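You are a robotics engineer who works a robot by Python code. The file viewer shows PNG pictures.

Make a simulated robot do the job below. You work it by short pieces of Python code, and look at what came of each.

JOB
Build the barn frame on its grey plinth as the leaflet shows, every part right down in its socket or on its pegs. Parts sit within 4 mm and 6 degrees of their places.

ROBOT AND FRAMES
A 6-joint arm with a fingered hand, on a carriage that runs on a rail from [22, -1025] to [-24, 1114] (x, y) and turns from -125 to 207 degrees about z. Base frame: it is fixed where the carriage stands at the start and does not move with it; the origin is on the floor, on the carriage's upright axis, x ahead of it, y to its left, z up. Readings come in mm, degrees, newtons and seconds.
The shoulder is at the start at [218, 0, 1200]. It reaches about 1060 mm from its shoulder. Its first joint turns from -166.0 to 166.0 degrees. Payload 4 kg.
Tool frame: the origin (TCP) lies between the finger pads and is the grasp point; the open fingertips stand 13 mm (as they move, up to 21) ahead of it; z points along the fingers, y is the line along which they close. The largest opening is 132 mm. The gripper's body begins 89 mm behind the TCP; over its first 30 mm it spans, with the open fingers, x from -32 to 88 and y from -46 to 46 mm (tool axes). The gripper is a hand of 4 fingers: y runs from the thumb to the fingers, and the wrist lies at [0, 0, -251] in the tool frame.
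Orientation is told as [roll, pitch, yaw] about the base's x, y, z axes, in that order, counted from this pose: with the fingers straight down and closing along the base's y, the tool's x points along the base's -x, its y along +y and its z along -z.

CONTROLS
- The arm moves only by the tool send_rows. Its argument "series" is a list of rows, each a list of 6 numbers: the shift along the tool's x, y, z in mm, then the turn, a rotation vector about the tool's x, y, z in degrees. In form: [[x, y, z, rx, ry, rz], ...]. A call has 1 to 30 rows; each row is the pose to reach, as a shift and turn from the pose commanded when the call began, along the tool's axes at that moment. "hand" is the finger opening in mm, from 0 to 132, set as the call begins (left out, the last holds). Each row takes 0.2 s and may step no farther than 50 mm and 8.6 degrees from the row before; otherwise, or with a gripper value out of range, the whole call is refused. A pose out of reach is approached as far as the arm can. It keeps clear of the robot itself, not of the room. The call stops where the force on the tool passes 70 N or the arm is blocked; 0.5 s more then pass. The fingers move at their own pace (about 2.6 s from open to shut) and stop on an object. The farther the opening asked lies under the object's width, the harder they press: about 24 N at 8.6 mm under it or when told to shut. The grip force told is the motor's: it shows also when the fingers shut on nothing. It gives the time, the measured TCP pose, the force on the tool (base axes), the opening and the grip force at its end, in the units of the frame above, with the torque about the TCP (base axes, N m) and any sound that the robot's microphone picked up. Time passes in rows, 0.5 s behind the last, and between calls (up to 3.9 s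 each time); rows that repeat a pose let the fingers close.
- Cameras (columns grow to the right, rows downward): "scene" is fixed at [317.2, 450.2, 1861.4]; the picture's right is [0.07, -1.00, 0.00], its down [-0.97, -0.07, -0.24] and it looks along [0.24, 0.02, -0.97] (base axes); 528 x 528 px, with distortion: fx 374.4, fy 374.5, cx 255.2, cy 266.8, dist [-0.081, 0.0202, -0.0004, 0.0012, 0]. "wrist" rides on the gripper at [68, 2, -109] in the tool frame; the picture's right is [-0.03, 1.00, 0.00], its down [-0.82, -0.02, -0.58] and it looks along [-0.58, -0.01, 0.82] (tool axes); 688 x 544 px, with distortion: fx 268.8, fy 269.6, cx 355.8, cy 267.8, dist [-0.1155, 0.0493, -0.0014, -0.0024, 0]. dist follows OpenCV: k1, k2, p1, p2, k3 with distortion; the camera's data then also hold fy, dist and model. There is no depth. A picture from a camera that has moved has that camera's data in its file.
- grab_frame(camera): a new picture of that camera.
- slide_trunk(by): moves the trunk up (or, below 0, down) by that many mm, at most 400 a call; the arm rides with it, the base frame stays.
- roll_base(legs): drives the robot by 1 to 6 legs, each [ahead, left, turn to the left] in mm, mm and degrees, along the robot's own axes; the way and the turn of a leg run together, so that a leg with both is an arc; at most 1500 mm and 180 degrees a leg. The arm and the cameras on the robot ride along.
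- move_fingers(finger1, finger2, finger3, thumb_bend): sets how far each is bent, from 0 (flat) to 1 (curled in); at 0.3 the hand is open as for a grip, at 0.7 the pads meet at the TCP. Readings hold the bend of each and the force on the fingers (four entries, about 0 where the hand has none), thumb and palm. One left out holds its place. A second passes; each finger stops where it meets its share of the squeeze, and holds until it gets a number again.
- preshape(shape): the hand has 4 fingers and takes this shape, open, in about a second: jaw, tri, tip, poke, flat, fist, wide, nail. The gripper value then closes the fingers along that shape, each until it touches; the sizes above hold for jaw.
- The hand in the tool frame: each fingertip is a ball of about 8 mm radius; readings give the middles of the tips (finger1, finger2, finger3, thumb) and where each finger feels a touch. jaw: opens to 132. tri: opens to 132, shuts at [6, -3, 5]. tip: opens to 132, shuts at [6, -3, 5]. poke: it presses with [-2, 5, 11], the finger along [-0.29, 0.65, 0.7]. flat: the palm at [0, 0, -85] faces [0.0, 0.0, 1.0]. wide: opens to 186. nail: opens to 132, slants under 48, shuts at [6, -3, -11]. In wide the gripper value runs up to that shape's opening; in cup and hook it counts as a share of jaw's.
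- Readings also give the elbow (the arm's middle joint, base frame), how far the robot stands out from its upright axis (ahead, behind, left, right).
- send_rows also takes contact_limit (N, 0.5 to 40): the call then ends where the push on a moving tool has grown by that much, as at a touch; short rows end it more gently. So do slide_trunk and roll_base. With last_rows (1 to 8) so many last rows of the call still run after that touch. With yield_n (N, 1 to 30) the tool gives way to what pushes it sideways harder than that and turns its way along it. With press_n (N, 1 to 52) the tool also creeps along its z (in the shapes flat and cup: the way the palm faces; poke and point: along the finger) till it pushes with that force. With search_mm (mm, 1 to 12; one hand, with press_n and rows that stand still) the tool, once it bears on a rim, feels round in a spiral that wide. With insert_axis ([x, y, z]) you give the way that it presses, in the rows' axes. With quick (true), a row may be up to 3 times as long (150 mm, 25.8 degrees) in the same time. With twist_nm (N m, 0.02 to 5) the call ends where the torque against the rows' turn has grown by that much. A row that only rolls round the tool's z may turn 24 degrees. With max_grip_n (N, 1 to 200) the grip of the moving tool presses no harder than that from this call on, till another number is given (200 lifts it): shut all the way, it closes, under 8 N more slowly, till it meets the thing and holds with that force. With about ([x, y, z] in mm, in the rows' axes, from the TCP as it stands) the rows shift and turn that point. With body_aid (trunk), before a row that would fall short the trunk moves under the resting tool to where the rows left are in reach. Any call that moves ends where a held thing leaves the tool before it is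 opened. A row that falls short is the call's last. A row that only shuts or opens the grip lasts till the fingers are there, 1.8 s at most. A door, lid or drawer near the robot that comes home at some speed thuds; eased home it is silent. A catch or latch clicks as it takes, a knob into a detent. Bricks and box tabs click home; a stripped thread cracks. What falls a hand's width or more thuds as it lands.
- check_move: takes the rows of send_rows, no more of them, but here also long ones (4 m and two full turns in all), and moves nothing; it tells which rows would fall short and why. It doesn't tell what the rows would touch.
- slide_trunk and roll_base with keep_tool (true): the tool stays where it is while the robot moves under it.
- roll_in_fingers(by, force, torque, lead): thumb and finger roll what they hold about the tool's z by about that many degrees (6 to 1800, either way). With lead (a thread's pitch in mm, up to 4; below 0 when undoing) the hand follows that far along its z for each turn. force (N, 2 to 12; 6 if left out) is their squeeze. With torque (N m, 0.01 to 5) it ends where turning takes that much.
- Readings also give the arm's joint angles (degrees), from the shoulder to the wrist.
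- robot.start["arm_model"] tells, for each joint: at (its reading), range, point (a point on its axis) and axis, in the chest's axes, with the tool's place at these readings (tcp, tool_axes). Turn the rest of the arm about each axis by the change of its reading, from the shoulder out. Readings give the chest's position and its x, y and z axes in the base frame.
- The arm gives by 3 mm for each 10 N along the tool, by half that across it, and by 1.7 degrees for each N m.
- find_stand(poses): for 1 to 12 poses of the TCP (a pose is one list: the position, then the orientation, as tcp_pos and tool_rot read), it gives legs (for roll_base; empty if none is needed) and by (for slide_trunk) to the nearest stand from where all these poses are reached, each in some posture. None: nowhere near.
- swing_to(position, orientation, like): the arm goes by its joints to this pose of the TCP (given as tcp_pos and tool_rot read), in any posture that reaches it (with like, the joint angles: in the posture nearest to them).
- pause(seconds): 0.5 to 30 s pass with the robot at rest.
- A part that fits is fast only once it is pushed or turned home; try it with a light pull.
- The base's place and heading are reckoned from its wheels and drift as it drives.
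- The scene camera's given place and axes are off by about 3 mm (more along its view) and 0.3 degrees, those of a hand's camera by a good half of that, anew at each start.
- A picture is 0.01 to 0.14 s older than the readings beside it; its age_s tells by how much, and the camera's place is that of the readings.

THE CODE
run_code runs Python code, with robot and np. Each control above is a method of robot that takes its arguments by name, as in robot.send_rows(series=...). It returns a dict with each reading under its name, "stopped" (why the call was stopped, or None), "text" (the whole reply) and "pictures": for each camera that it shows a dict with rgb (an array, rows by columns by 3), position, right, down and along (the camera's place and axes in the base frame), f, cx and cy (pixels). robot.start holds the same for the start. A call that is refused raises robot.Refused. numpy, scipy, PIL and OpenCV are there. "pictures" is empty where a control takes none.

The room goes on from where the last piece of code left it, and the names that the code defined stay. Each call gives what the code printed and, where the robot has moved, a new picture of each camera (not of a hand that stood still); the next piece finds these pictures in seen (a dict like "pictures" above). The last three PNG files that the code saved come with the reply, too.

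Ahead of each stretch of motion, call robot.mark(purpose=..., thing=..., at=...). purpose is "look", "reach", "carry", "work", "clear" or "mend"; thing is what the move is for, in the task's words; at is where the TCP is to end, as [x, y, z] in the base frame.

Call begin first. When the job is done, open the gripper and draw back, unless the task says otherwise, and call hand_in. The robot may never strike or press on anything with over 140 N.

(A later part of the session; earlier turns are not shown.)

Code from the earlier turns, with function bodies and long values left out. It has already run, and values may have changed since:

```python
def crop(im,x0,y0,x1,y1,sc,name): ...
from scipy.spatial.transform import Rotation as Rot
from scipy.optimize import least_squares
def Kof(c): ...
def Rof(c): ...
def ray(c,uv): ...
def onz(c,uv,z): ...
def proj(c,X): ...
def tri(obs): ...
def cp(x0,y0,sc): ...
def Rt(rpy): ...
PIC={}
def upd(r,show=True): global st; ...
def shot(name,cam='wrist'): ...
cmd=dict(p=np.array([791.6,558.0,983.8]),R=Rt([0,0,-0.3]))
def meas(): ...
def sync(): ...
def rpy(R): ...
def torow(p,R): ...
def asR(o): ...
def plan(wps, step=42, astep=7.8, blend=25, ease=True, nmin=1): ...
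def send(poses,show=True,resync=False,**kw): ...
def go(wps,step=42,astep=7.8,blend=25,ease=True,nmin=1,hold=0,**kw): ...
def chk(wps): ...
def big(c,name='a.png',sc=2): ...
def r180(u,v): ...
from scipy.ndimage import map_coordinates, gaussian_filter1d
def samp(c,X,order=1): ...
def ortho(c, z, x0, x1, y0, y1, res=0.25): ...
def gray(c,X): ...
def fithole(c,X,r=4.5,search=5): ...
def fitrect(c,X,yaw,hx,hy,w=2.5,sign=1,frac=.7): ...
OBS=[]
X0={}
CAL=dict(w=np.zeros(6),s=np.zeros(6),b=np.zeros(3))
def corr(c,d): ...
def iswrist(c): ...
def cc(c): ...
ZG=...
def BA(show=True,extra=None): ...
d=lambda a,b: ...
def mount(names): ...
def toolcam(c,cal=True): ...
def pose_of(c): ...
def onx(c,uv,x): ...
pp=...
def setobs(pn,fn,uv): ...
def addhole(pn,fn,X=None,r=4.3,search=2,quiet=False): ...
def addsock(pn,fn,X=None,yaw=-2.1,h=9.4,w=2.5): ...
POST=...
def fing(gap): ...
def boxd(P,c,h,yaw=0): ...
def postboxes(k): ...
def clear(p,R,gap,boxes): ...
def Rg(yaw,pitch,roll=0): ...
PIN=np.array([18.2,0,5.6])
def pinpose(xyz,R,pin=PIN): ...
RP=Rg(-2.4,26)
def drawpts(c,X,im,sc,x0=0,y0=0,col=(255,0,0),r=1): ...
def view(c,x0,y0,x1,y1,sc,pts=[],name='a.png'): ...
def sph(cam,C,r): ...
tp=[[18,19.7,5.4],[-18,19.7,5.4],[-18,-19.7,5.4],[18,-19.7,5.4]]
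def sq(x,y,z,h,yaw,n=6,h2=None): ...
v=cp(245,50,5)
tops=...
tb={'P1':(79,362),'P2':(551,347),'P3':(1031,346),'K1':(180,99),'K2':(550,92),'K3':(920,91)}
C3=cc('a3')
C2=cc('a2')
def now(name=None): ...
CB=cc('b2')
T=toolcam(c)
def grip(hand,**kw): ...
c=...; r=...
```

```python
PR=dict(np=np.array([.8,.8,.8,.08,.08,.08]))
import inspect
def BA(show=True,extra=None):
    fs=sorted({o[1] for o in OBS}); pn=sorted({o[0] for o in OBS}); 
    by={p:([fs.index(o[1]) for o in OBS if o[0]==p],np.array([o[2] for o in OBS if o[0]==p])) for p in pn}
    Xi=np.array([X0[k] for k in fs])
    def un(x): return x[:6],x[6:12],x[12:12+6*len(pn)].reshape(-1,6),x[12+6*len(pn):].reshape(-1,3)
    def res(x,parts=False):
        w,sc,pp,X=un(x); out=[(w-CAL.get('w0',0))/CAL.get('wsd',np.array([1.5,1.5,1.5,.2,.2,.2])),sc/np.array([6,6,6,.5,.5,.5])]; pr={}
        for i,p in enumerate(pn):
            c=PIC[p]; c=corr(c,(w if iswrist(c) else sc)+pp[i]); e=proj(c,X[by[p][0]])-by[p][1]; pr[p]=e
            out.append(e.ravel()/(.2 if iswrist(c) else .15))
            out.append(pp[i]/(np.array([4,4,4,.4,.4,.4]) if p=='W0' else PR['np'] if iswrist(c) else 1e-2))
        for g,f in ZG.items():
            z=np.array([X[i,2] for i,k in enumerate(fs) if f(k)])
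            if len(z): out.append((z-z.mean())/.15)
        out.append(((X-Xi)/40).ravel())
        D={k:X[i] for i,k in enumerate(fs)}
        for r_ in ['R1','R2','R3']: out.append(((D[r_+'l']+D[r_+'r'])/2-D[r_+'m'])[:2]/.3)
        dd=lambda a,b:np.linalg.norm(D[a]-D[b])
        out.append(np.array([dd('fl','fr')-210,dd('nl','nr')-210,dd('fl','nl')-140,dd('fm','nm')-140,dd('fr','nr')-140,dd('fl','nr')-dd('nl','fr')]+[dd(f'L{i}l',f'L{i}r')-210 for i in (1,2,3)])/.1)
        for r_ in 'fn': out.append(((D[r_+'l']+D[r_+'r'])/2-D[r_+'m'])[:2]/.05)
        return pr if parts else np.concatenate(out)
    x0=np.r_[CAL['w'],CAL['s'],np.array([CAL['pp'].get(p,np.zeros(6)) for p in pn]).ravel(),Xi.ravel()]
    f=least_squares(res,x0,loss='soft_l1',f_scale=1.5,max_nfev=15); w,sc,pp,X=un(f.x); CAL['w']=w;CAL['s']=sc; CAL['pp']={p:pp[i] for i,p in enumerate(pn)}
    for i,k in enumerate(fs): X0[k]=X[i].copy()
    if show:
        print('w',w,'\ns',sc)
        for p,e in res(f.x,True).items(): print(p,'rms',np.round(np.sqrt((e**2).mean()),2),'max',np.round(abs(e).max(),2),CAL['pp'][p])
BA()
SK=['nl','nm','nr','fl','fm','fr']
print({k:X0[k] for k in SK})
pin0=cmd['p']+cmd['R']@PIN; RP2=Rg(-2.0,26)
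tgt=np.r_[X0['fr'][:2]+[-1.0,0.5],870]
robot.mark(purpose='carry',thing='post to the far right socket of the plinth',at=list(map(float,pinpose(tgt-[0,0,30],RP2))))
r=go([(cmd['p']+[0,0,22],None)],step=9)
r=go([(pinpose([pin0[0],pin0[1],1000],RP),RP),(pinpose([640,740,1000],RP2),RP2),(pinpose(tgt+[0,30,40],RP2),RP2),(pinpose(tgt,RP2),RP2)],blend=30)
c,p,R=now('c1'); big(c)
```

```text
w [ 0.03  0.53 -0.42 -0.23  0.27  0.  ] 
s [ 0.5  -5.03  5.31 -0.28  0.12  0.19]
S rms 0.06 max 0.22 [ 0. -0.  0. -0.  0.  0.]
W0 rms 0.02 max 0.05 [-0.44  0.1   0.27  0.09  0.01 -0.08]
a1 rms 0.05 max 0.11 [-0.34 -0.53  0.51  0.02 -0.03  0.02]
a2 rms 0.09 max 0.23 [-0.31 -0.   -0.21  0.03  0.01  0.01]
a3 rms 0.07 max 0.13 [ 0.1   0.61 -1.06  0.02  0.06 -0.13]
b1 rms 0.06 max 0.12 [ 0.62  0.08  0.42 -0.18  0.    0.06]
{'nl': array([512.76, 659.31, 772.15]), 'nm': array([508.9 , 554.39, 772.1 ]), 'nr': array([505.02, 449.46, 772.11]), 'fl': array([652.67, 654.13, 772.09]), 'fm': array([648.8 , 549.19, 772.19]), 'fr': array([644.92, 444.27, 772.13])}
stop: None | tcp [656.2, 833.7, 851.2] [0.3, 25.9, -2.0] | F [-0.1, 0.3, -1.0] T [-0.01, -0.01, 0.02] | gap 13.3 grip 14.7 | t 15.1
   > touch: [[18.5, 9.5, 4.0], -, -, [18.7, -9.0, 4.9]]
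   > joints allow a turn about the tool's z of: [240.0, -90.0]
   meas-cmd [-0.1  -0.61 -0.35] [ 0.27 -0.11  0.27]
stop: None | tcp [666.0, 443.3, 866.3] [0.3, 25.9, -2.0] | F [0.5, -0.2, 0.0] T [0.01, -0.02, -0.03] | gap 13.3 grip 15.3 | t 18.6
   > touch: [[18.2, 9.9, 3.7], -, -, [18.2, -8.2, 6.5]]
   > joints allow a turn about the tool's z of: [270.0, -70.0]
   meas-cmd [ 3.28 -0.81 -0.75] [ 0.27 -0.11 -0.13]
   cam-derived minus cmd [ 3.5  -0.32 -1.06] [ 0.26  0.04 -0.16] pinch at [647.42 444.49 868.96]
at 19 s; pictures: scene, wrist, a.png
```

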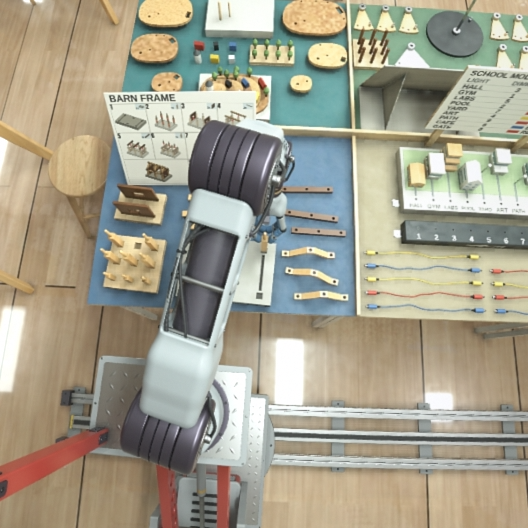

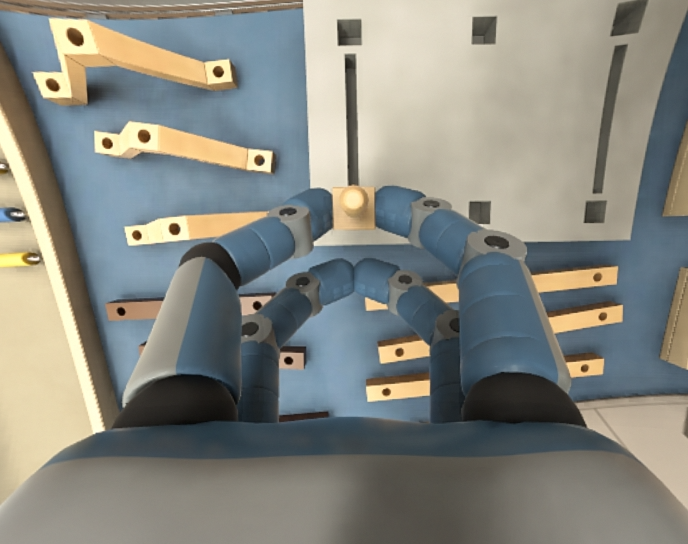

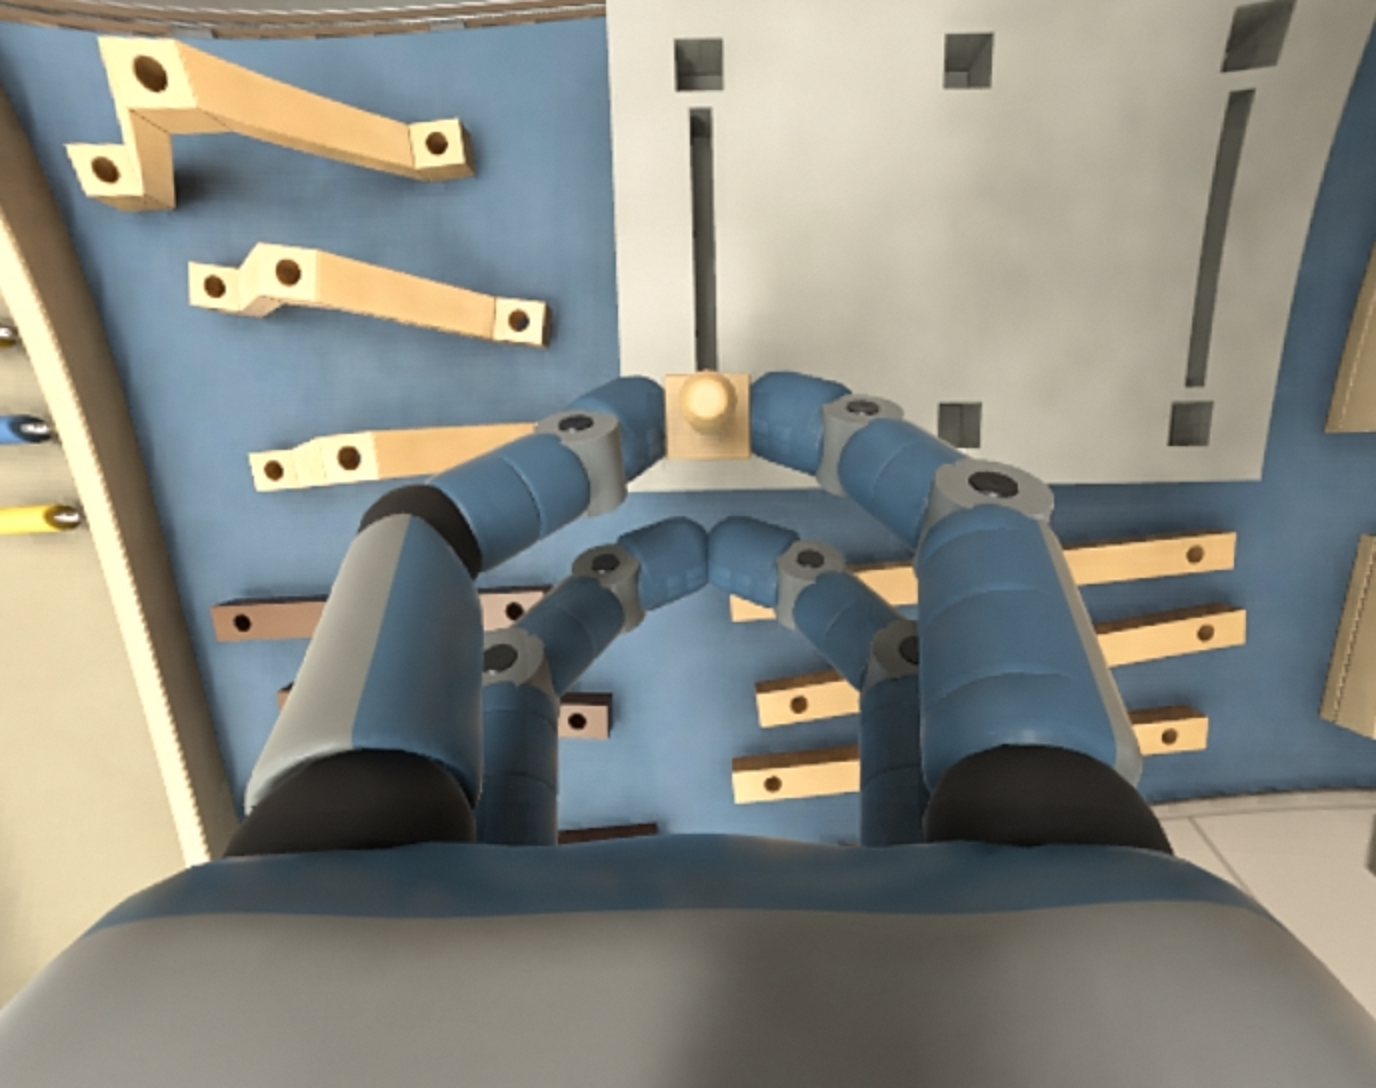

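```python
for k in ['nr','nm','fm','fl']: addsock('c1',k)
for k in ['R1l','R1m','R1r','R2l','R2m','R2r','R3m','R3r','T1r','T1l','T2l','L2r','L3r','L1l','L2l','L3l']: addhole('c1',k,search=3)
BA()
print({k:X0[k] for k in SK})
def ccp(n): return corr(PIC[n],CAL['w']+CAL['pp'][n])
C=ccp('c1'); print(C['position'])
sc=shot('c1s','scene'); crop(sc['rgb'],240,205,300,275,12,'b.png')
view(PIC['c1'],315,170,395,245,12,[(C,sq(*X0['fr'],9.5,-2.1))])
```

```text
c1 nr [507.09 449.33 772.11] [ 2.07 -0.13] [-2.28 18.36 18.56] 
c1 nm [511.18 553.78 772.1 ] [ 2.29 -0.6 ] [-1.77 18.68 18.66] 
c1 fm [649.75 548.66 772.19] [ 0.96 -0.53] [-6.97 17.32 18.58] REJ
c1 fl [654.12 653.27 772.09] [ 1.45 -0.87] [-1.7  18.78 18.49] 
c1 R1l [516.43 335.14 751.74] [1.76 0.49] 9.16 0.1 
c1 R1m [520.52 267.17 798.54] [3.26 2.59] 9.1 0.08 
c1 R1r [521.97 195.46 751.75] [2.25 0.94] 9.12 0.1 
c1 R2l [593.28 363.67 751.73] [1.49 0.21] 9.14 0.1 
c1 R2m [581.04 296.51 798.54] [2.34 2.19] 9.01 0.08 
c1 R2r [567.57 226.39 751.75] [1.91 1.03] 9.22 0.11 
c1 R3m [648.53 309.03 798.53] [1.69 2.01] 8.93 0.07 
c1 R3r [650.36 237.7  751.77] [1.61 0.93] 9.14 0.14 
c1 T1r [723.57 207.69 753.77] [1.42 0.28] 8.48 0.15 
c1 T1l [723.71 347.58 753.76] [1.18 0.21] 8.44 0.21 
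c1 T2l [781.45 371.26 753.76] [1.38 0.4 ] 8.59 0.11 
c1 L2r [778.75 480.07 753.83] [1.48 0.11] 8.63 0.24 
c1 L3r [821.83 466.06 753.78] [1.37 0.3 ] 8.67 0.11 
c1 L1l [716.96 678.73 753.8 ] [ 1.2  -0.44] 8.66 0.12 
c1 L2l [757.87 688.66 753.8 ] [ 1.12 -0.29] 8.57 0.09 
c1 L3l [813.75 675.52 753.79] [ 1.27 -0.08] 8.54 0.18 
w [-0.07  0.55 -0.67 -0.17  0.28  0.  ] 
s [ 0.43 -4.86  5.51 -0.27  0.12  0.19]
S rms 0.07 max 0.2 [-0.  0.  0. -0.  0.  0.]
W0 rms 0.02 max 0.05 [-0.4   0.14  0.37  0.    0.   -0.09]
a1 rms 0.06 max 0.13 [-0.22 -0.31  0.71 -0.   -0.03  0.02]
a2 rms 0.11 max 0.22 [-0.33  0.26 -0.16  0.01  0.01  0.01]
a3 rms 0.06 max 0.1 [ 0.17  0.79 -0.93 -0.02  0.05 -0.13]
b1 rms 0.06 max 0.11 [ 0.59  0.1   0.53 -0.23  0.01  0.06]
c1 rms 0.07 max 0.15 [-0.22 -0.65 -0.65  0.11  0.01  0.01]
{'nl': array([512.74, 659.17, 772.19]), 'nm': array([508.88, 554.22, 772.12]), 'nr': array([504.99, 449.28, 772.22]), 'fl': array([652.66, 653.97, 772.1 ]), 'fm': array([648.78, 549.03, 772.23]), 'fr': array([644.9 , 444.11, 772.18])}
[652.97 445.54 994.89]
at 19 s; pictures: b.png, a.png
```

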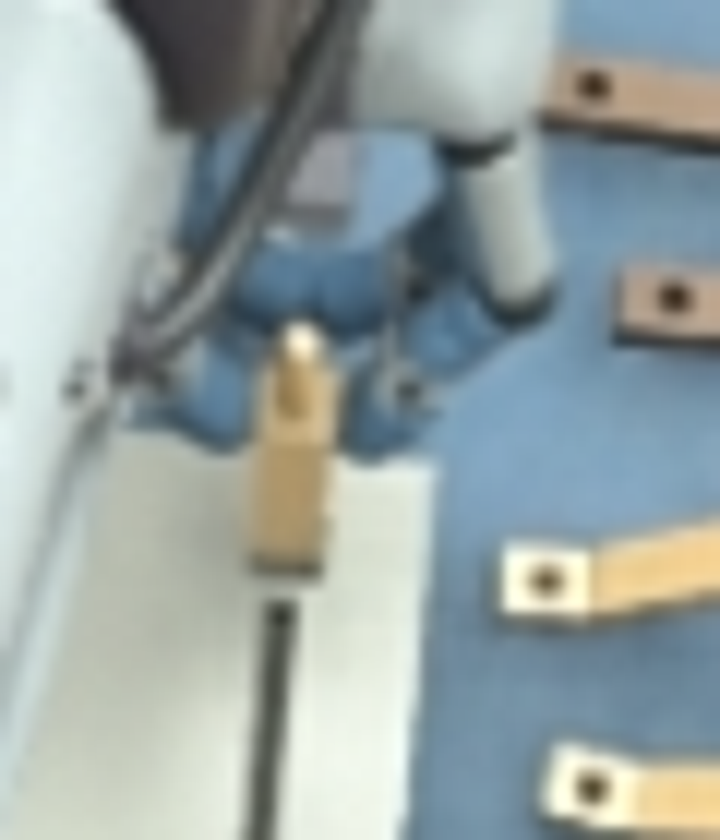

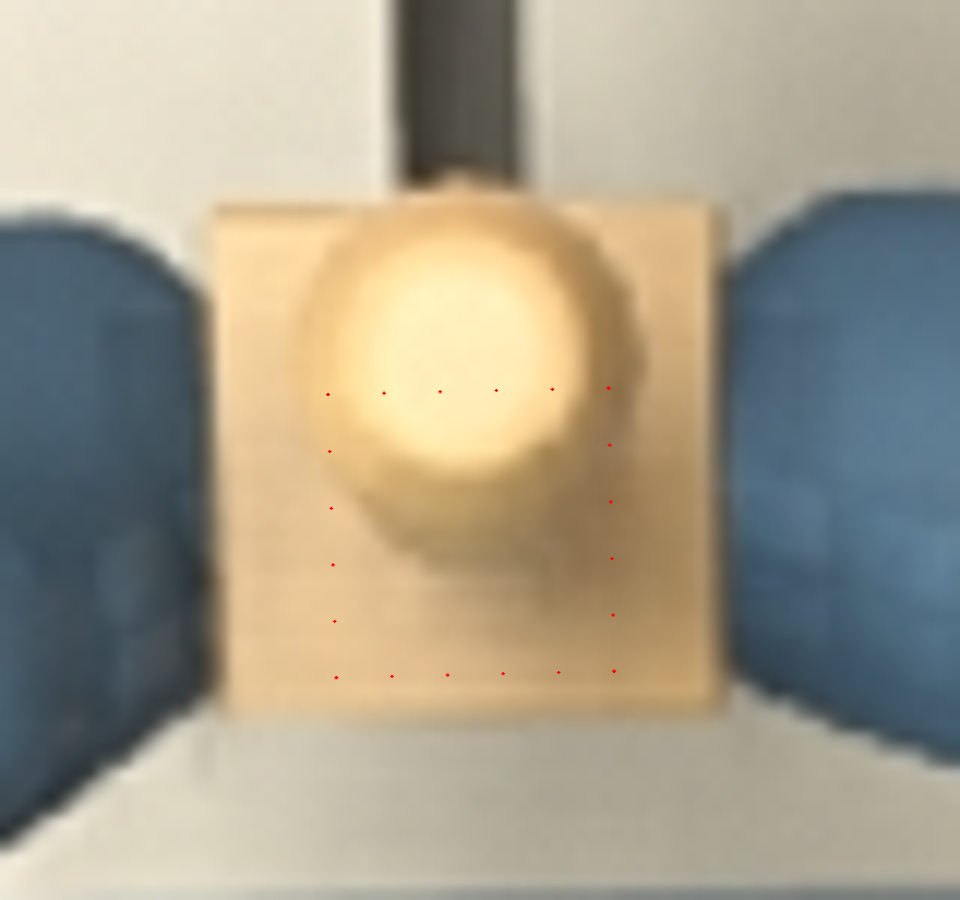

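```python
v=cp(315,170,12)
for zs in (876,878):
    Q=onz(C,[v(212,200),v(722,197),v(724,716),v(224,719)],zs); m=Q.mean(0); e=Q[1]-Q[0]+Q[2]-Q[3]; f=Q[3]-Q[0]+Q[2]-Q[1]
    t=onz(C,v(464,350),zs+45)[0]; print(m,np.linalg.norm(e)/2,np.linalg.norm(f)/2,np.degrees(np.arctan2(-e[0],e[1])),t,'foot',m+(m-t)*96/45,X0['fr'])
v=cp(245,100,4)
for n,cs,tt in [('b3',[(337,345),(504,343),(504,513),(341,513)],(402,390)),('b4',[(346,348),(517,346),(517,517),(351,518)],(425,398))]:
    c_=cc(n);Q=onz(c_,[v(*a) for a in cs],841); m=Q.mean(0);t=onz(c_,v(*tt),886)[0]; print(n,m,t,m+(m-t)*96/45,np.linalg.norm(Q[1]-Q[0]))
```

```text
[646.02 444.89 876.  ] 18.309731515750656 18.523663148637105 -3.060459442197594 [646.23 445.14 921.  ] foot [645.58 444.37 780.  ] [644.9  444.11 772.18]
[646.14 444.91 878.  ] 18.001717403598217 18.212050187320305 -3.0604594421974998 [646.41 445.15 923.  ] foot [645.56 444.38 782.  ] [644.9  444.11 772.18]
b3 [638.42 833.66 841.  ] [638.51 833.47 886.  ] [638.22 834.05 745.  ] 17.758797542254882
b4 [638.67 834.83 841.  ] [638.9  834.94 886.  ] [638.18 834.58 745.  ] 18.204870805330913
at 19 s; pictures: none, as the robot has not moved
```

```python
def rebase(dyaw=0,dp=None):
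    Rz=Rot.from_euler('z',dyaw,degrees=True).as_matrix(); cmd['R']=Rz@cmd['R']
    if dp is not None: cmd['p']=cmd['p']+dp
rebase(0.25,np.array([2.7,-0.5,-0.7]))
def Rz(a): return Rot.from_euler('z',a,degrees=True).as_matrix()
def lower(d,depth,dyaw=0,piv=PIN,stepz=2.0,limit=5,first=None,**kw):
    R1=Rz(dyaw)@cmd['R']; p1=cmd['p']+cmd['R']@piv-R1@piv+np.r_[d[0],d[1],0]
    zs=np.arange(stepz if first is None else first,depth+stepz-1e-6,stepz); zs[-1]=depth
    return send([(p1-[0,0,z],R1) for z in zs],contact_limit=limit,**kw)
z0=cmd['p'][2]
r=lower([-0.7,-0.3],40,0.6)
print('went down',z0-r['tcp_pos'][2])
c,p,R=now('c2'); crop(c['rgb'],245,100,465,305,4,'a.png')
```

```text
stop: stopped in row 19: the force on the tool changed by as much as was asked; the commanded pose now lies on the row's line, as far along as the tool got | tcp [663.5, 443.6, 833.5] [0.0, 26.0, -1.4] | F [0.5, -0.5, 1.7] T [0.02, 0.01, 0.02] | gap 13.8 grip 15.3 | t 23.0
   > touch: [[18.5, 10.5, 4.2], -, -, [17.5, -7.8, 4.6]]
   > joints allow a turn about the tool's z of: [270.0, -70.0]
   > stopped in row 19: the force on the tool changed by as much as was asked; the commanded pose now lies on the row's line, as far along as the tool got
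went down 32.85489178771422
   cam-derived minus cmd [ 0.   -0.44  2.01] [-0.01  0.02 -0.01] pinch at [644.7  443.63 838.46]
at 23 s; pictures: scene, wrist, a.png
```

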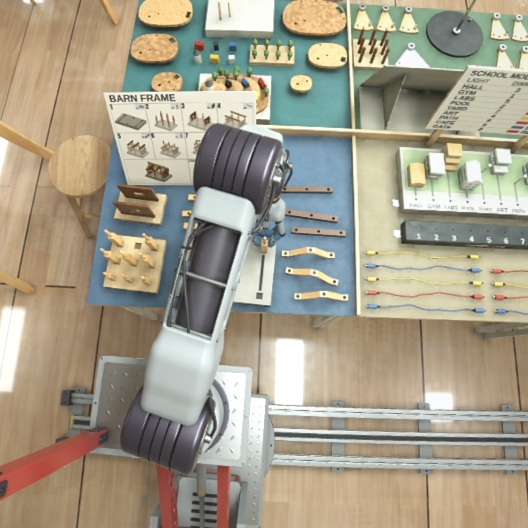

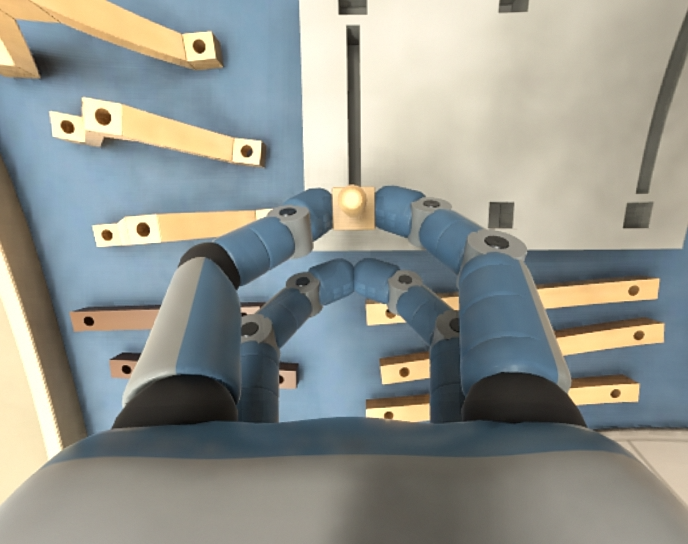

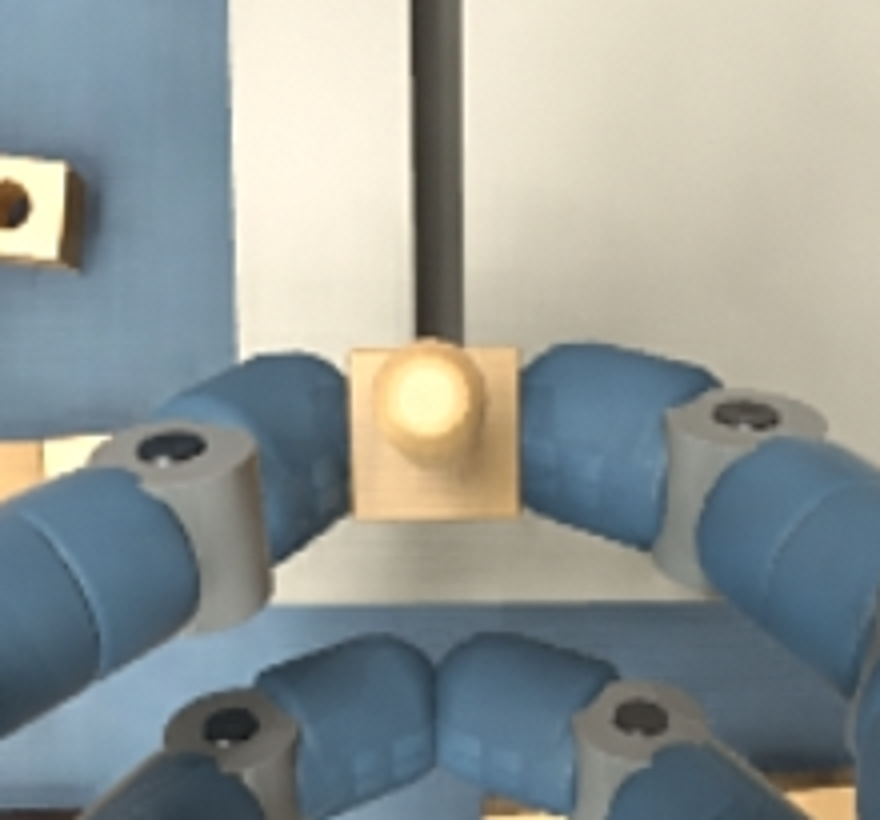

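```python
def chan(c,wts):
    o=dict(c); o['g']=np.asarray(c['rgb'],float)@np.array(wts); return o
def fitpost(C,xy,zs,yaw=-2.4,h=9,peg=45,wts=(-1,0,1),w=2.0,rp=2.8):
    m,ya,a,b=fitrect(chan(C,wts),np.r_[xy[:2],zs],yaw,h,h,w,frac=.85)
    t,rr,e=fithole(chan(C,(-.3,-.4,-.3)),m+[0,0,peg],rp,2)
    return m,ya,a,b,t,rr,e
print(fitpost(ccp('c1'),[646,445],877.5))
def pnp(n,feats,verbose=False,search=3):
    c=PIC[n]; C=cc(n); O=[]
    for it in range(2):
        O=[]
        for k in feats:
            X=X0[k]; uv=proj(C,X)[0]
            if not(12<uv[0]<676 and 12<uv[1]<410) or (X-C['position'])@C['along']<0: continue
            if k in SK:
                Y,ya,a,b=fitrect(C,X,-2.1,9.35,9.35,3 if it==0 else 1.5); ok=abs(a-18.65)<.55 and abs(b-18.65)<.55 and abs(ya+2.1)<2.5
            else:
                Y,rr,e=fithole(C,X,4.35,search if it==0 else 0); ok=e<.25 and abs(rr-4.35)<.4
            if ok: O.append((k,proj(C,Y)[0]))
        if not O: print('pnp: no features'); return C
        XX=np.array([X0[k] for k,_ in O]); U=np.array([u for _,u in O])
        f=least_squares(lambda d:np.r_[(proj(corr(c,CAL['w']+d),XX)-U).ravel()/.2,d/PR['np']],np.zeros(6),loss='soft_l1',f_scale=1.5)
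        C=corr(c,CAL['w']+f.x)
    e=proj(C,XX)-U
    print('   pnp',[k for k,_ in O],'rms',np.round(np.sqrt((e**2).mean()),2),'max',np.round(abs(e).max(),2),f.x); CAL['pp'][n]=f.x
    return C
ALLF=[k for k in X0]
def lower(d,depth,dyaw=0,piv=PIN,stepz=2.0,limit=5,first=None,dR=None,**kw):
    R1=Rz(dyaw)@cmd['R']
    if dR is not None: R1=Rot.from_rotvec(np.radians(dR)).as_matrix()@R1
    p1=cmd['p']+cmd['R']@piv-R1@piv+np.r_[d[0],d[1],0]; z0=cmd['p'][2]
    zs=np.arange(stepz if first is None else first,depth+stepz-1e-6,stepz); zs[-1]=depth
    r=send([(p1-[0,0,z],R1) for z in zs],contact_limit=limit,**kw)
    if r['stopped']:
        zc=pose_of(shot('tmp'))[0][2]; cmd['p']=np.r_[p1[:2],(zc+r['tcp_pos'][2])/2]; cmd['R']=R1
    print('   went down',round(z0-cmd['p'][2],1),'pivot z',round((cmd['p']+cmd['R']@piv)[2],1)); return r
cmd['R']=Rz(.6+.25)@RP2; cmd['p']=np.array([663.6,443.6,834.5])
def pin(): return cmd['p']+cmd['R']@PIN
def over_post(k,via=[]):
    a=pin(); t=np.r_[POST[k],858]
    robot.mark(purpose='reach',thing='next post in the rack',at=list(map(float,pinpose(t-[0,0,25],RP))))
    r=go([(pinpose(a+[0,0,50],cmd['R']),None)]+[(pinpose(x,RP),RP) for x in via]+[(pinpose(t+[0,0,72],RP),RP),(pinpose(t,RP),RP)],blend=22)
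    c,p,R=now('o'+k); return c,p,R
robot.mark(purpose='clear',thing='post in the far right socket',at=list(map(float,cmd['p']+[0,0,70])))
r=grip(30)
r=go([(cmd['p']+[0,0,30],None)],step=15) if False else r
c,p,R=over_post('P4',via=[pin()+[0,25,92]])
C=cc('oP4'); m=fitpost(C,POST['P4'],841,wts=(-.3,-.4,-.3));print(m)
view(c,245,100,465,305,4,[(C,sq(*m[0],9,m[1])),(C,[m[4]]),(C,[np.r_[(p+R@PIN)[:2],841]])])
```

```text
(array([646.13, 444.73, 877.5 ]), np.float64(-2.9148626464619376), np.float64(18.244093614017913), np.float64(18.29385362931863), array([645.98, 444.39, 922.5 ]), np.float64(3.2227582552128102), np.float64(0.6315064465340281))
stop: None | tcp [663.4, 443.5, 833.2] [0.0, 25.9, -1.4] | F [-0.4, -0.2, 0.0] T [0.0, -0.01, 0.01] | gap 29.6 grip 0.1 | t 24.7
   > mean force: [0.13, 0.13, 0.46]
   > joints allow a turn about the tool's z of: [270.0, -70.0]
   meas-cmd [-0.2 -0.1 -1.3] [-0.   -0.1  -0.25]
   tips [[17.5, 22.3, 4.8], [-17.7, 23.5, 5.1], [-18.4, -21.4, 5.5], [17.8, -23.1, 6.5]] ff [0.0, 0.1, 0.0, 0.0, 0.1, 0.1]
stop: None | tcp [654.0, 777.2, 852.8] [-0.2, 26.1, -2.7] | F [-0.5, 0.0, -0.4] T [-0.03, 0.01, 0.04] | gap 29.6 grip 0.1 | t 27.8
   > joints allow a turn about the tool's z of: [250.0, -90.0]
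   meas-cmd [ 0.2   0.09 -2.25] [-0.18  0.11 -0.21]
   cam-derived minus cmd [-0.49  0.89 -0.55] [-0.12  0.08 -0.37] pinch at [634.52 778.91 857.47]
(array([635.27, 777.2 , 841.  ]), np.float64(-2.9031046268418357), np.float64(14.760006438988539), np.float64(21.68459547718041), array([634.47, 779.78, 886.  ]), np.float64(2.5251862285332463), np.float64(0.09197240906789278))
at 28 s; pictures: scene, wrist, a.png
```

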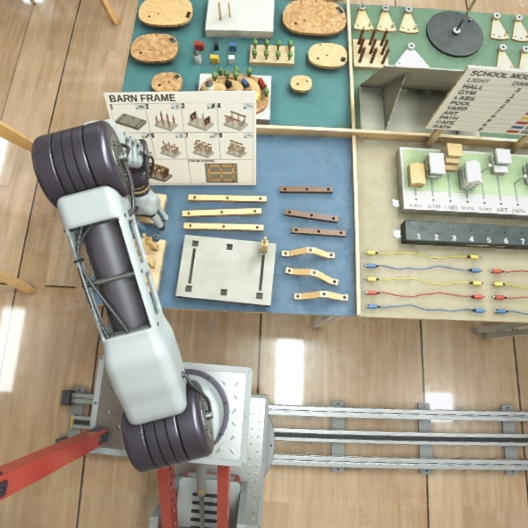

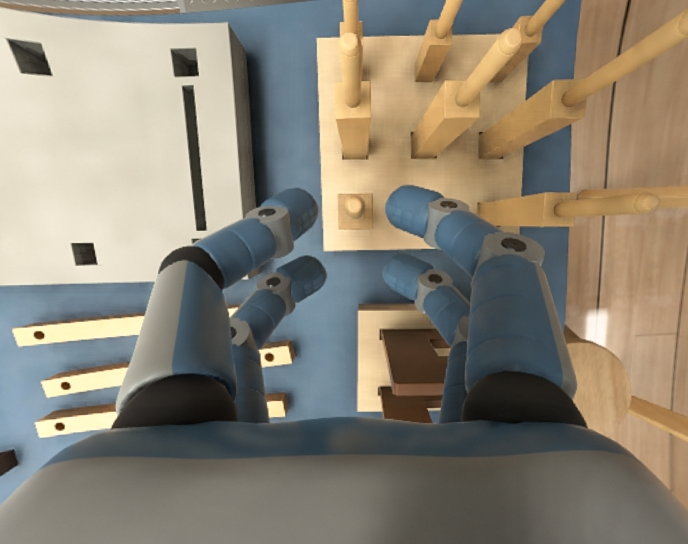

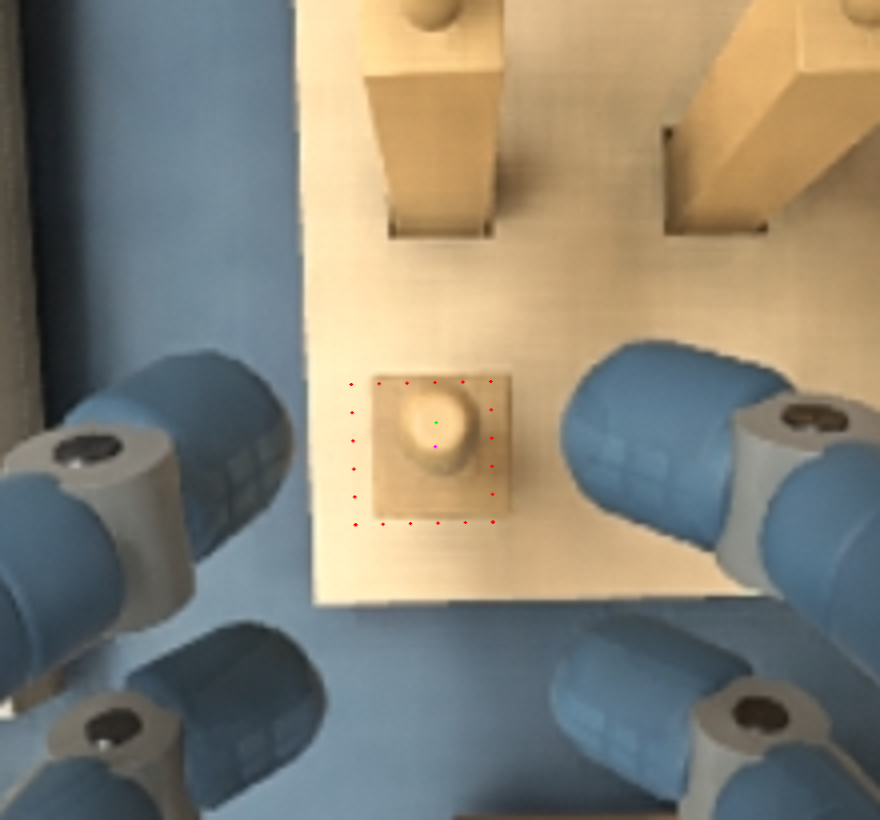

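```python
def fithole(c,X,r=4.5,search=5,win=2.6):
    X=np.array(X,float); an=np.linspace(0,2*np.pi,32,endpoint=False); U=np.c_[np.cos(an),np.sin(an),0*an]; dr=min(1.5,win*.6)
    if search>0:
        g=np.arange(-search,search+.01,.5 if win>2 else .25); C=np.array([[a,b,0] for a in g for b in g])+X
        sc=gray(c,(C[:,None]+U*(r+dr)).reshape(-1,3)).reshape(len(C),-1).mean(1)-gray(c,(C[:,None]+U*(r-dr)).reshape(-1,3)).reshape(len(C),-1).mean(1)
        X=C[np.argmax(sc)]
    for it in range(3):
        rs=np.arange(r-win,r+win,win/26); G=gray(c,(X+U[:,None]*rs[None,:,None]).reshape(-1,3)).reshape(len(an),-1)
        D=np.gradient(gaussian_filter1d(G,2,axis=1),axis=1); k=D.argmax(1); wt=np.sqrt(np.clip(D.max(1),0,None)); wt/=wt.max()+1e-9
        E=X[:2]+U[:,:2]*rs[k][:,None]
        f=least_squares(lambda p:(np.linalg.norm(E-p[:2],axis=1)-p[2])*wt,[X[0],X[1],r],loss='soft_l1',f_scale=.2); X[:2]=f.x[:2]
    return X,f.x[2],np.sqrt(np.mean(f.fun**2))
def pegtip(C,X,search=2.5): return fithole(chan(C,(-.3,-.4,-.3)),X,2.6,search,win=.8)
print(pegtip(ccp('c1'),[646.1,444.7,922.5]))
def take_post(k,sock,d,via,high=1000):
    t=pin()+np.r_[d,0]; t[2]=832.5
    r=go([(pinpose(t,cmd['R']),None)],step=8,contact_limit=8)
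    if r['stopped']: return
    r=grip(8)
    if min(r['finger forces'][0],r['finger forces'][4])<5: print('NO GRIP'); return
    tgt=np.r_[X0[sock][:2],868]
    robot.mark(purpose='carry',thing='post to its socket in the plinth',at=list(map(float,pinpose(tgt-[0,0,30],RP2))))
    a=pin(); ps=[(cmd['p']+[0,0,z],cmd['R']) for z in (5,13)]
    keep=dict(cmd); cmd['p']=ps[-1][0]
    ps+=plan([(pinpose([a[0],a[1],high],RP),RP)]+[(pinpose(x,RP2),RP2) for x in via]+[(pinpose(tgt+[0,0,25],RP2),RP2),(pinpose(tgt,RP2),RP2)],blend=25); cmd.update(keep)
    r=send(ps); return held_post(sock)
def held_post(sock):
    c,p,R=now('h'+sock); C=pnp('h'+sock,ALLF)
    pn=C['position']+Rof(C).T@(Rof(toolcam(c))@(PIN-toolcam(c)['position']))
    m,ya,a,b=fitrect(chan(C,(-1,0,1)),pn+[-.3,0,8.5],-2.6,9.1,9.1,2.2,frac=.85); t,rr,e=pegtip(C,m+[0,0,45])
    foot=m+(m-t)*96/45; print('   top',m,np.round([ya,a,b],2),'tip',t,round(rr,2),round(e,2),'foot',foot,'need',X0[sock][:2]-foot[:2],'top need',X0[sock][:2]-m[:2])
    view(c,315,170,395,245,8,[(C,sq(*m,9.1,ya)),(C,[t]),(C,sq(*X0[sock],9.5,-2.1))])
    return m,t,foot,ya
RP2=Rg(-1.6,26)
H=take_post('P4','nr',[0,0.9],[[600,700,905],[520,520,900]],high=900)
```

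```text
(array([646.31, 445.11, 922.5 ]), np.float64(2.6557623497416825), np.float64(0.1784930321884813))
stop: None | tcp [656.3, 777.2, 828.4] [-0.2, 26.0, -2.7] | F [0.9, 0.6, -0.3] T [-0.01, -0.02, -0.02] | gap 29.6 grip 0.1 | t 29.2
   > joints allow a turn about the tool's z of: [250.0, -90.0]
   meas-cmd [ 2.5  -0.81 -1.15] [-0.18  0.01 -0.21]
stop: None | tcp [656.4, 777.2, 828.3] [-0.2, 26.0, -2.7] | F [0.5, -0.6, -0.1] T [0.01, -0.01, 0.0] | gap 12.2 grip 13.3 | t 30.6
   > mean force: [-0.01, 0.28, -0.02]
   > touch: [[18.1, 9.9, 5.3], -, -, [17.8, -7.8, 4.2]]
   > joints allow a turn about the tool's z of: [250.0, -90.0]
   meas-cmd [ 2.6  -0.81 -1.25] [-0.18  0.01 -0.21]
   tips [[18.0, 15.2, 4.7], [-18.3, 5.5, 2.0], [-17.7, -6.3, 2.2], [18.8, -12.5, 4.9]] ff [12.5, 0.1, 0.0, 0.0, 12.5, 0.0]
stop: None | tcp [522.6, 448.6, 862.8] [0.1, 25.8, -1.9] | F [-0.1, 0.1, -1.0] T [-0.02, -0.03, 0.01] | gap 11.2 grip 9.1 | t 33.8
   > touch: [[18.6, 10.1, 5.6], -, -, [17.8, -7.5, 5.4]]
   > joints allow a turn about the tool's z of: [260.0, -70.0]
   meas-cmd [-1.19 -0.15 -2.25] [ 0.08 -0.2  -0.34]
   cam-derived minus cmd [ 0.15 -1.04 -0.99] [ 0.06 -0.23 -0.27] pinch at [505.13 448.32 866.94]
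   pnp ['L1l', 'R3l', 'R2r', 'R1r', 'R1m', 'nl', 'nm'] rms 0.09 max 0.2 [ 0.93 -1.17  0.47  0.12 -0.01  0.02]
   top [501.94 449.47 874.79] [-3.67 19.02 18.38] tip [501.93 448.81 919.79] 2.58 0.13 foot [501.96 450.9  778.79] need [ 3.03 -1.62] top need [ 3.05 -0.2 ]
at 34 s; pictures: scene, wrist, a.png
```

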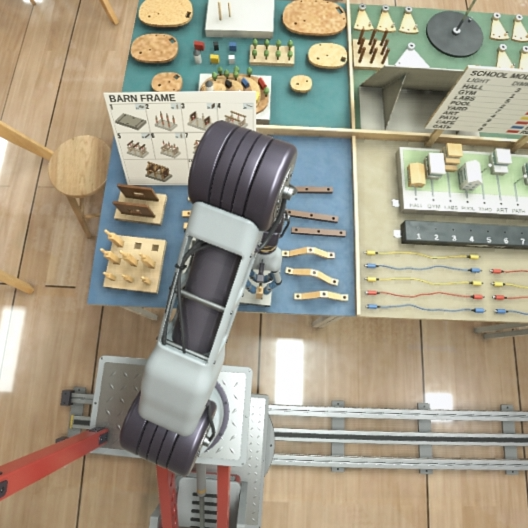

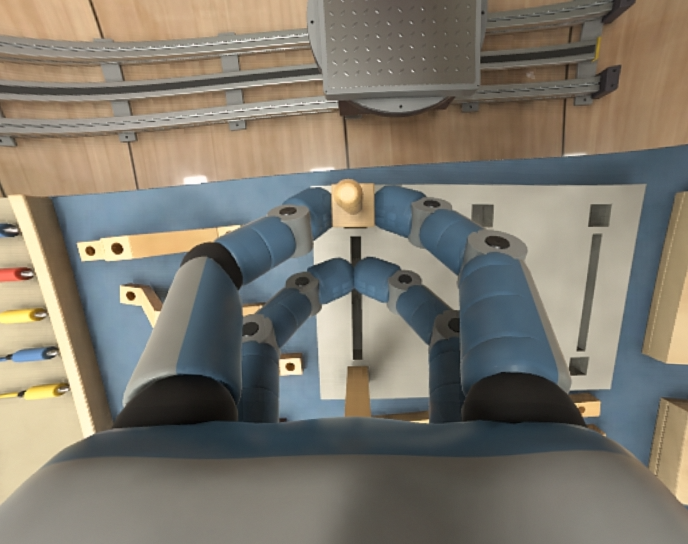

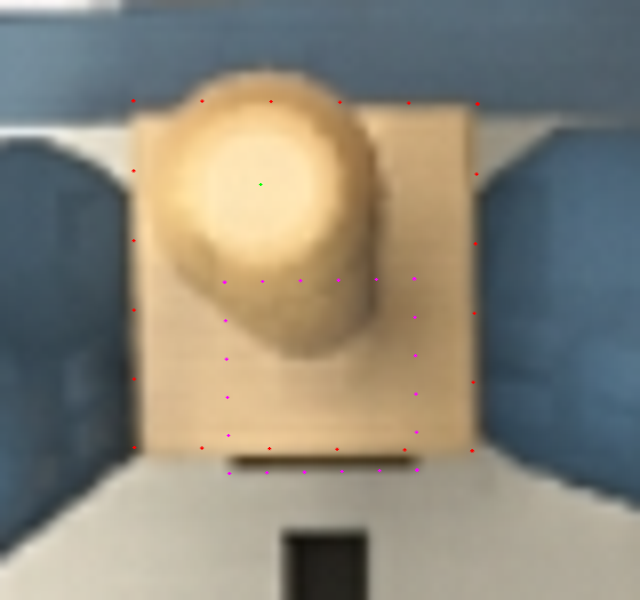

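```python
r=lower([2.6,-0.3],36,0.9,dR=[-0.8,0.3,0],first=1.0)
H=held_post('nr')
```

```text
stop: stopped in row 18: the force on the tool changed by as much as was asked; the commanded pose now lies on the row's line, as far along as the tool got | tcp [526.7, 448.5, 834.0] [-0.9, 26.2, -1.3] | F [0.0, 0.3, -0.3] T [0.01, -0.03, -0.02] | gap 10.2 grip 9.0 | t 37.9
   > touch: [[17.9, 10.8, 4.9], -, -, [19.0, -8.4, 5.3]]
   > joints allow a turn about the tool's z of: [260.0, -80.0]
   > stopped in row 18: the force on the tool changed by as much as was asked; the commanded pose now lies on the row's line, as far along as the tool got
   went down 31.3 pivot z 836.8
   cam-derived minus cmd [-1.47  0.96 -0.2 ] [ 0.13 -0.06 -0.37] pinch at [506.11 450.05 836.62]
   pnp ['R2r', 'R1l', 'R1r', 'R2m', 'R1m', 'fl', 'nl', 'nm'] rms 0.11 max 0.2 [-0.81  0.59  1.35  0.05 -0.13 -0.1 ]
   top [505.11 449.91 843.92] [-2.2  18.87 18.87] tip [505.61 450.17 888.92] 2.69 0.11 foot [504.05 449.37 747.92] need [ 0.94 -0.09] top need [-0.13 -0.63]
at 38 s; pictures: scene, wrist, a.png
```

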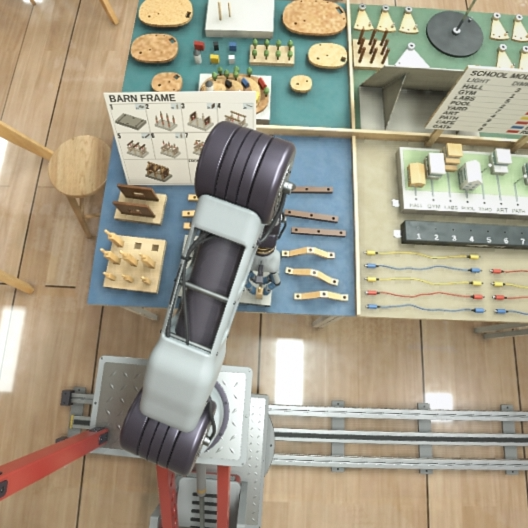

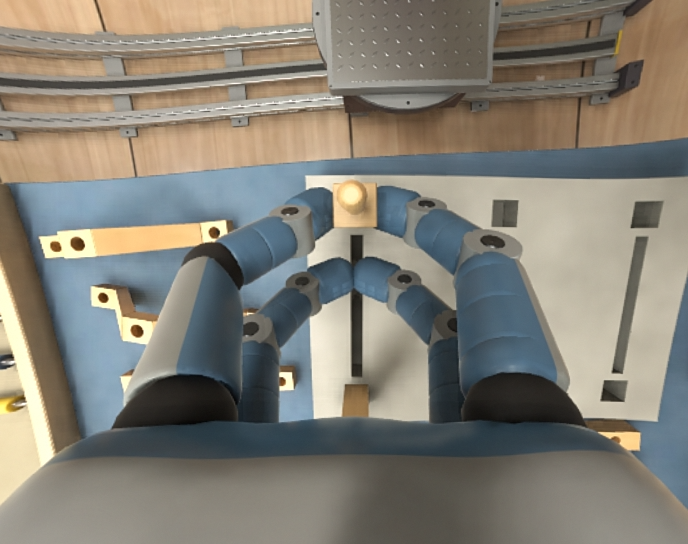

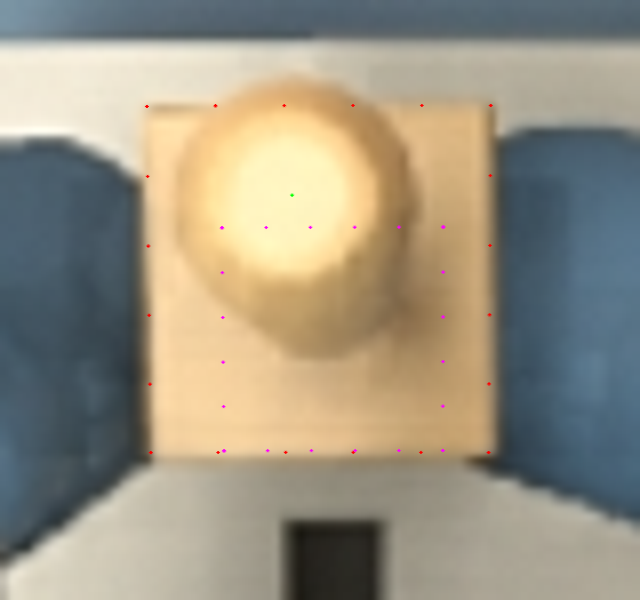

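```python
def over_post(k,zs=841,peg=45):
    a=pin(); t=np.r_[POST[k],zs+17]
    robot.mark(purpose='clear',thing='post in its socket',at=list(map(float,cmd['p']+[0,0,50])))
    grip(30,show=False)
    robot.mark(purpose='reach',thing='next post in the rack',at=list(map(float,pinpose(t-[0,0,25],RP))))
    r=go([(pinpose(a+[0,0,100],cmd['R']),None),(pinpose(np.r_[t[:2],938],RP),RP),(pinpose(t,RP),RP)],blend=30)
    c,p,R=now('o'+k); C=cc('o'+k); t,rr,e=pegtip(C,np.r_[POST[k],zs+peg],4); pn=p+R@PIN
    print('   peg',t,round(rr,2),round(e,2),'need',t[:2]-pn[:2])
    view(c,245,100,465,305,3,[(C,sq(t[0],t[1],zs,9,-2.5)),(C,[t]),(C,[np.r_[pn[:2],zs]])])
    return t[:2]-pn[:2]
def take_post(k,sock,d,via,high=1000):
    t=pin()+np.r_[d,0]; t[2]=832.5
    r=go([(pinpose(t,cmd['R']),None)],step=8,contact_limit=8)
    if r['stopped']: return
    r=grip(3)
    if min(r['finger forces'][0],r['finger forces'][4])<5: print('NO GRIP'); return
    tgt=np.r_[X0[sock][:2],868]
    robot.mark(purpose='carry',thing='post to its socket in the plinth',at=list(map(float,pinpose(tgt-[0,0,30],RP2))))
    a=pin(); ps=[(cmd['p']+[0,0,z],cmd['R']) for z in (5,13)]
    keep=dict(cmd); cmd['p']=ps[-1][0]
    ps+=plan([(pinpose([a[0],a[1],high],RP),RP)]+[(pinpose(x,RP2),RP2) for x in via]+[(pinpose(tgt+[0,0,25],RP2),RP2),(pinpose(tgt,RP2),RP2)],blend=25); cmd.update(keep)
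    r=send(ps); return held_post(sock)
d=over_post('P6')
```

```text
tips [[18.0, 23.0, 5.1], [-17.5, 22.1, 4.7], [-17.8, -22.3, 4.8], [19.4, -23.4, 4.6]] ff [0.1, 0.1, 0.0, 0.0, 0.0, 0.0]
stop: None | tcp [657.6, 886.1, 854.7] [0.0, 26.1, -2.5] | F [1.3, 0.1, -1.2] T [-0.05, -0.01, 0.04] | gap 30.0 grip 0.1 | t 43.1
   > joints allow a turn about the tool's z of: [240.0, -100.0]
   meas-cmd [-1.2  -1.01 -0.35] [ 0.   0.1 -0.1]
   cam-derived minus cmd [-1.76 -0.44 -1.66] [ 0.07  0.07 -0.12] pinch at [638.25 887.49 856.37]
   peg [640.2 889.6 886. ] 2.45 0.04 need [1.95 2.11]
at 43 s; pictures: scene, wrist, a.png
```

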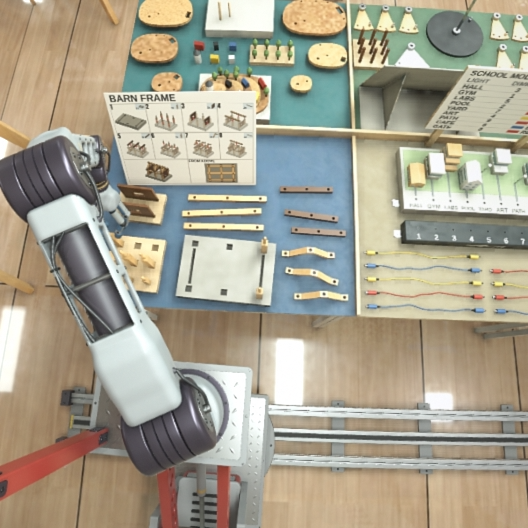

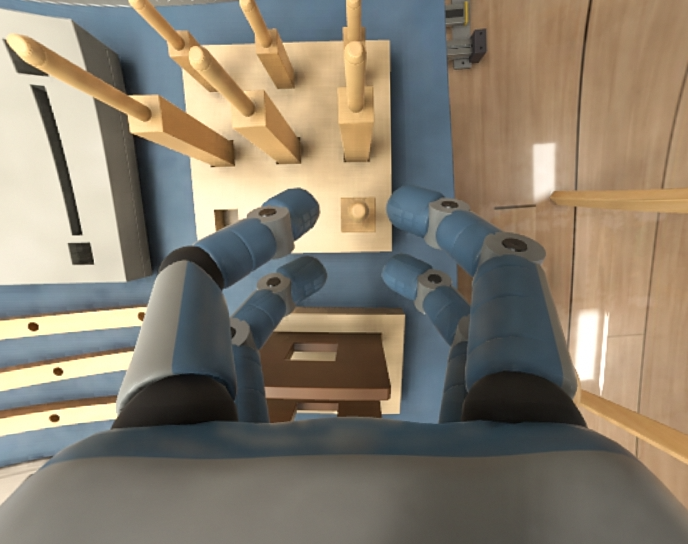

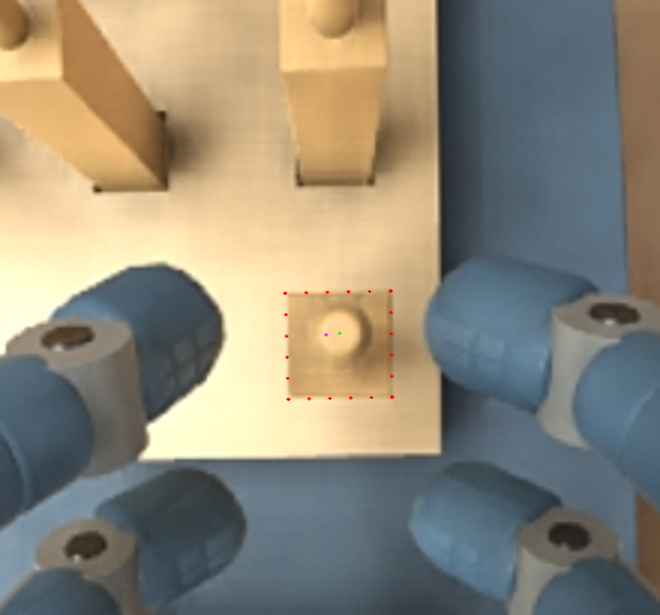

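```python
H=take_post('P6','fm',d,[[648,600,895]],high=895)
```

```text
stop: None | tcp [661.1, 889.1, 829.8] [0.0, 26.1, -2.5] | F [0.6, -0.1, 0.2] T [0.02, -0.02, 0.0] | gap 30.0 grip 0.1 | t 44.6
   > joints allow a turn about the tool's z of: [240.0, -100.0]
   meas-cmd [ 0.36 -0.12  0.25] [ 0.   0.1 -0.1]
stop: None | tcp [661.2, 889.2, 830.2] [0.0, 26.1, -2.5] | F [0.9, 0.2, -1.1] T [0.04, -0.01, 0.03] | gap 10.9 grip 23.9 | t 45.9
   > mean force: [0.19, -0.21, 0.21]
   > touch: [[17.5, 10.9, 4.8], -, -, [18.0, -6.5, 4.8]]
   > joints allow a turn about the tool's z of: [240.0, -100.0]
   meas-cmd [ 0.46 -0.02  0.65] [ 0.   0.1 -0.1]
   tips [[18.5, 17.0, 5.4], [-17.7, 7.1, 4.4], [-17.6, -9.7, 4.2], [17.8, -13.6, 5.0]] ff [3.4, 0.0, 0.0, 0.1, 3.4, 0.0]
NO GRIP
at 46 s; pictures: scene, wrist
```

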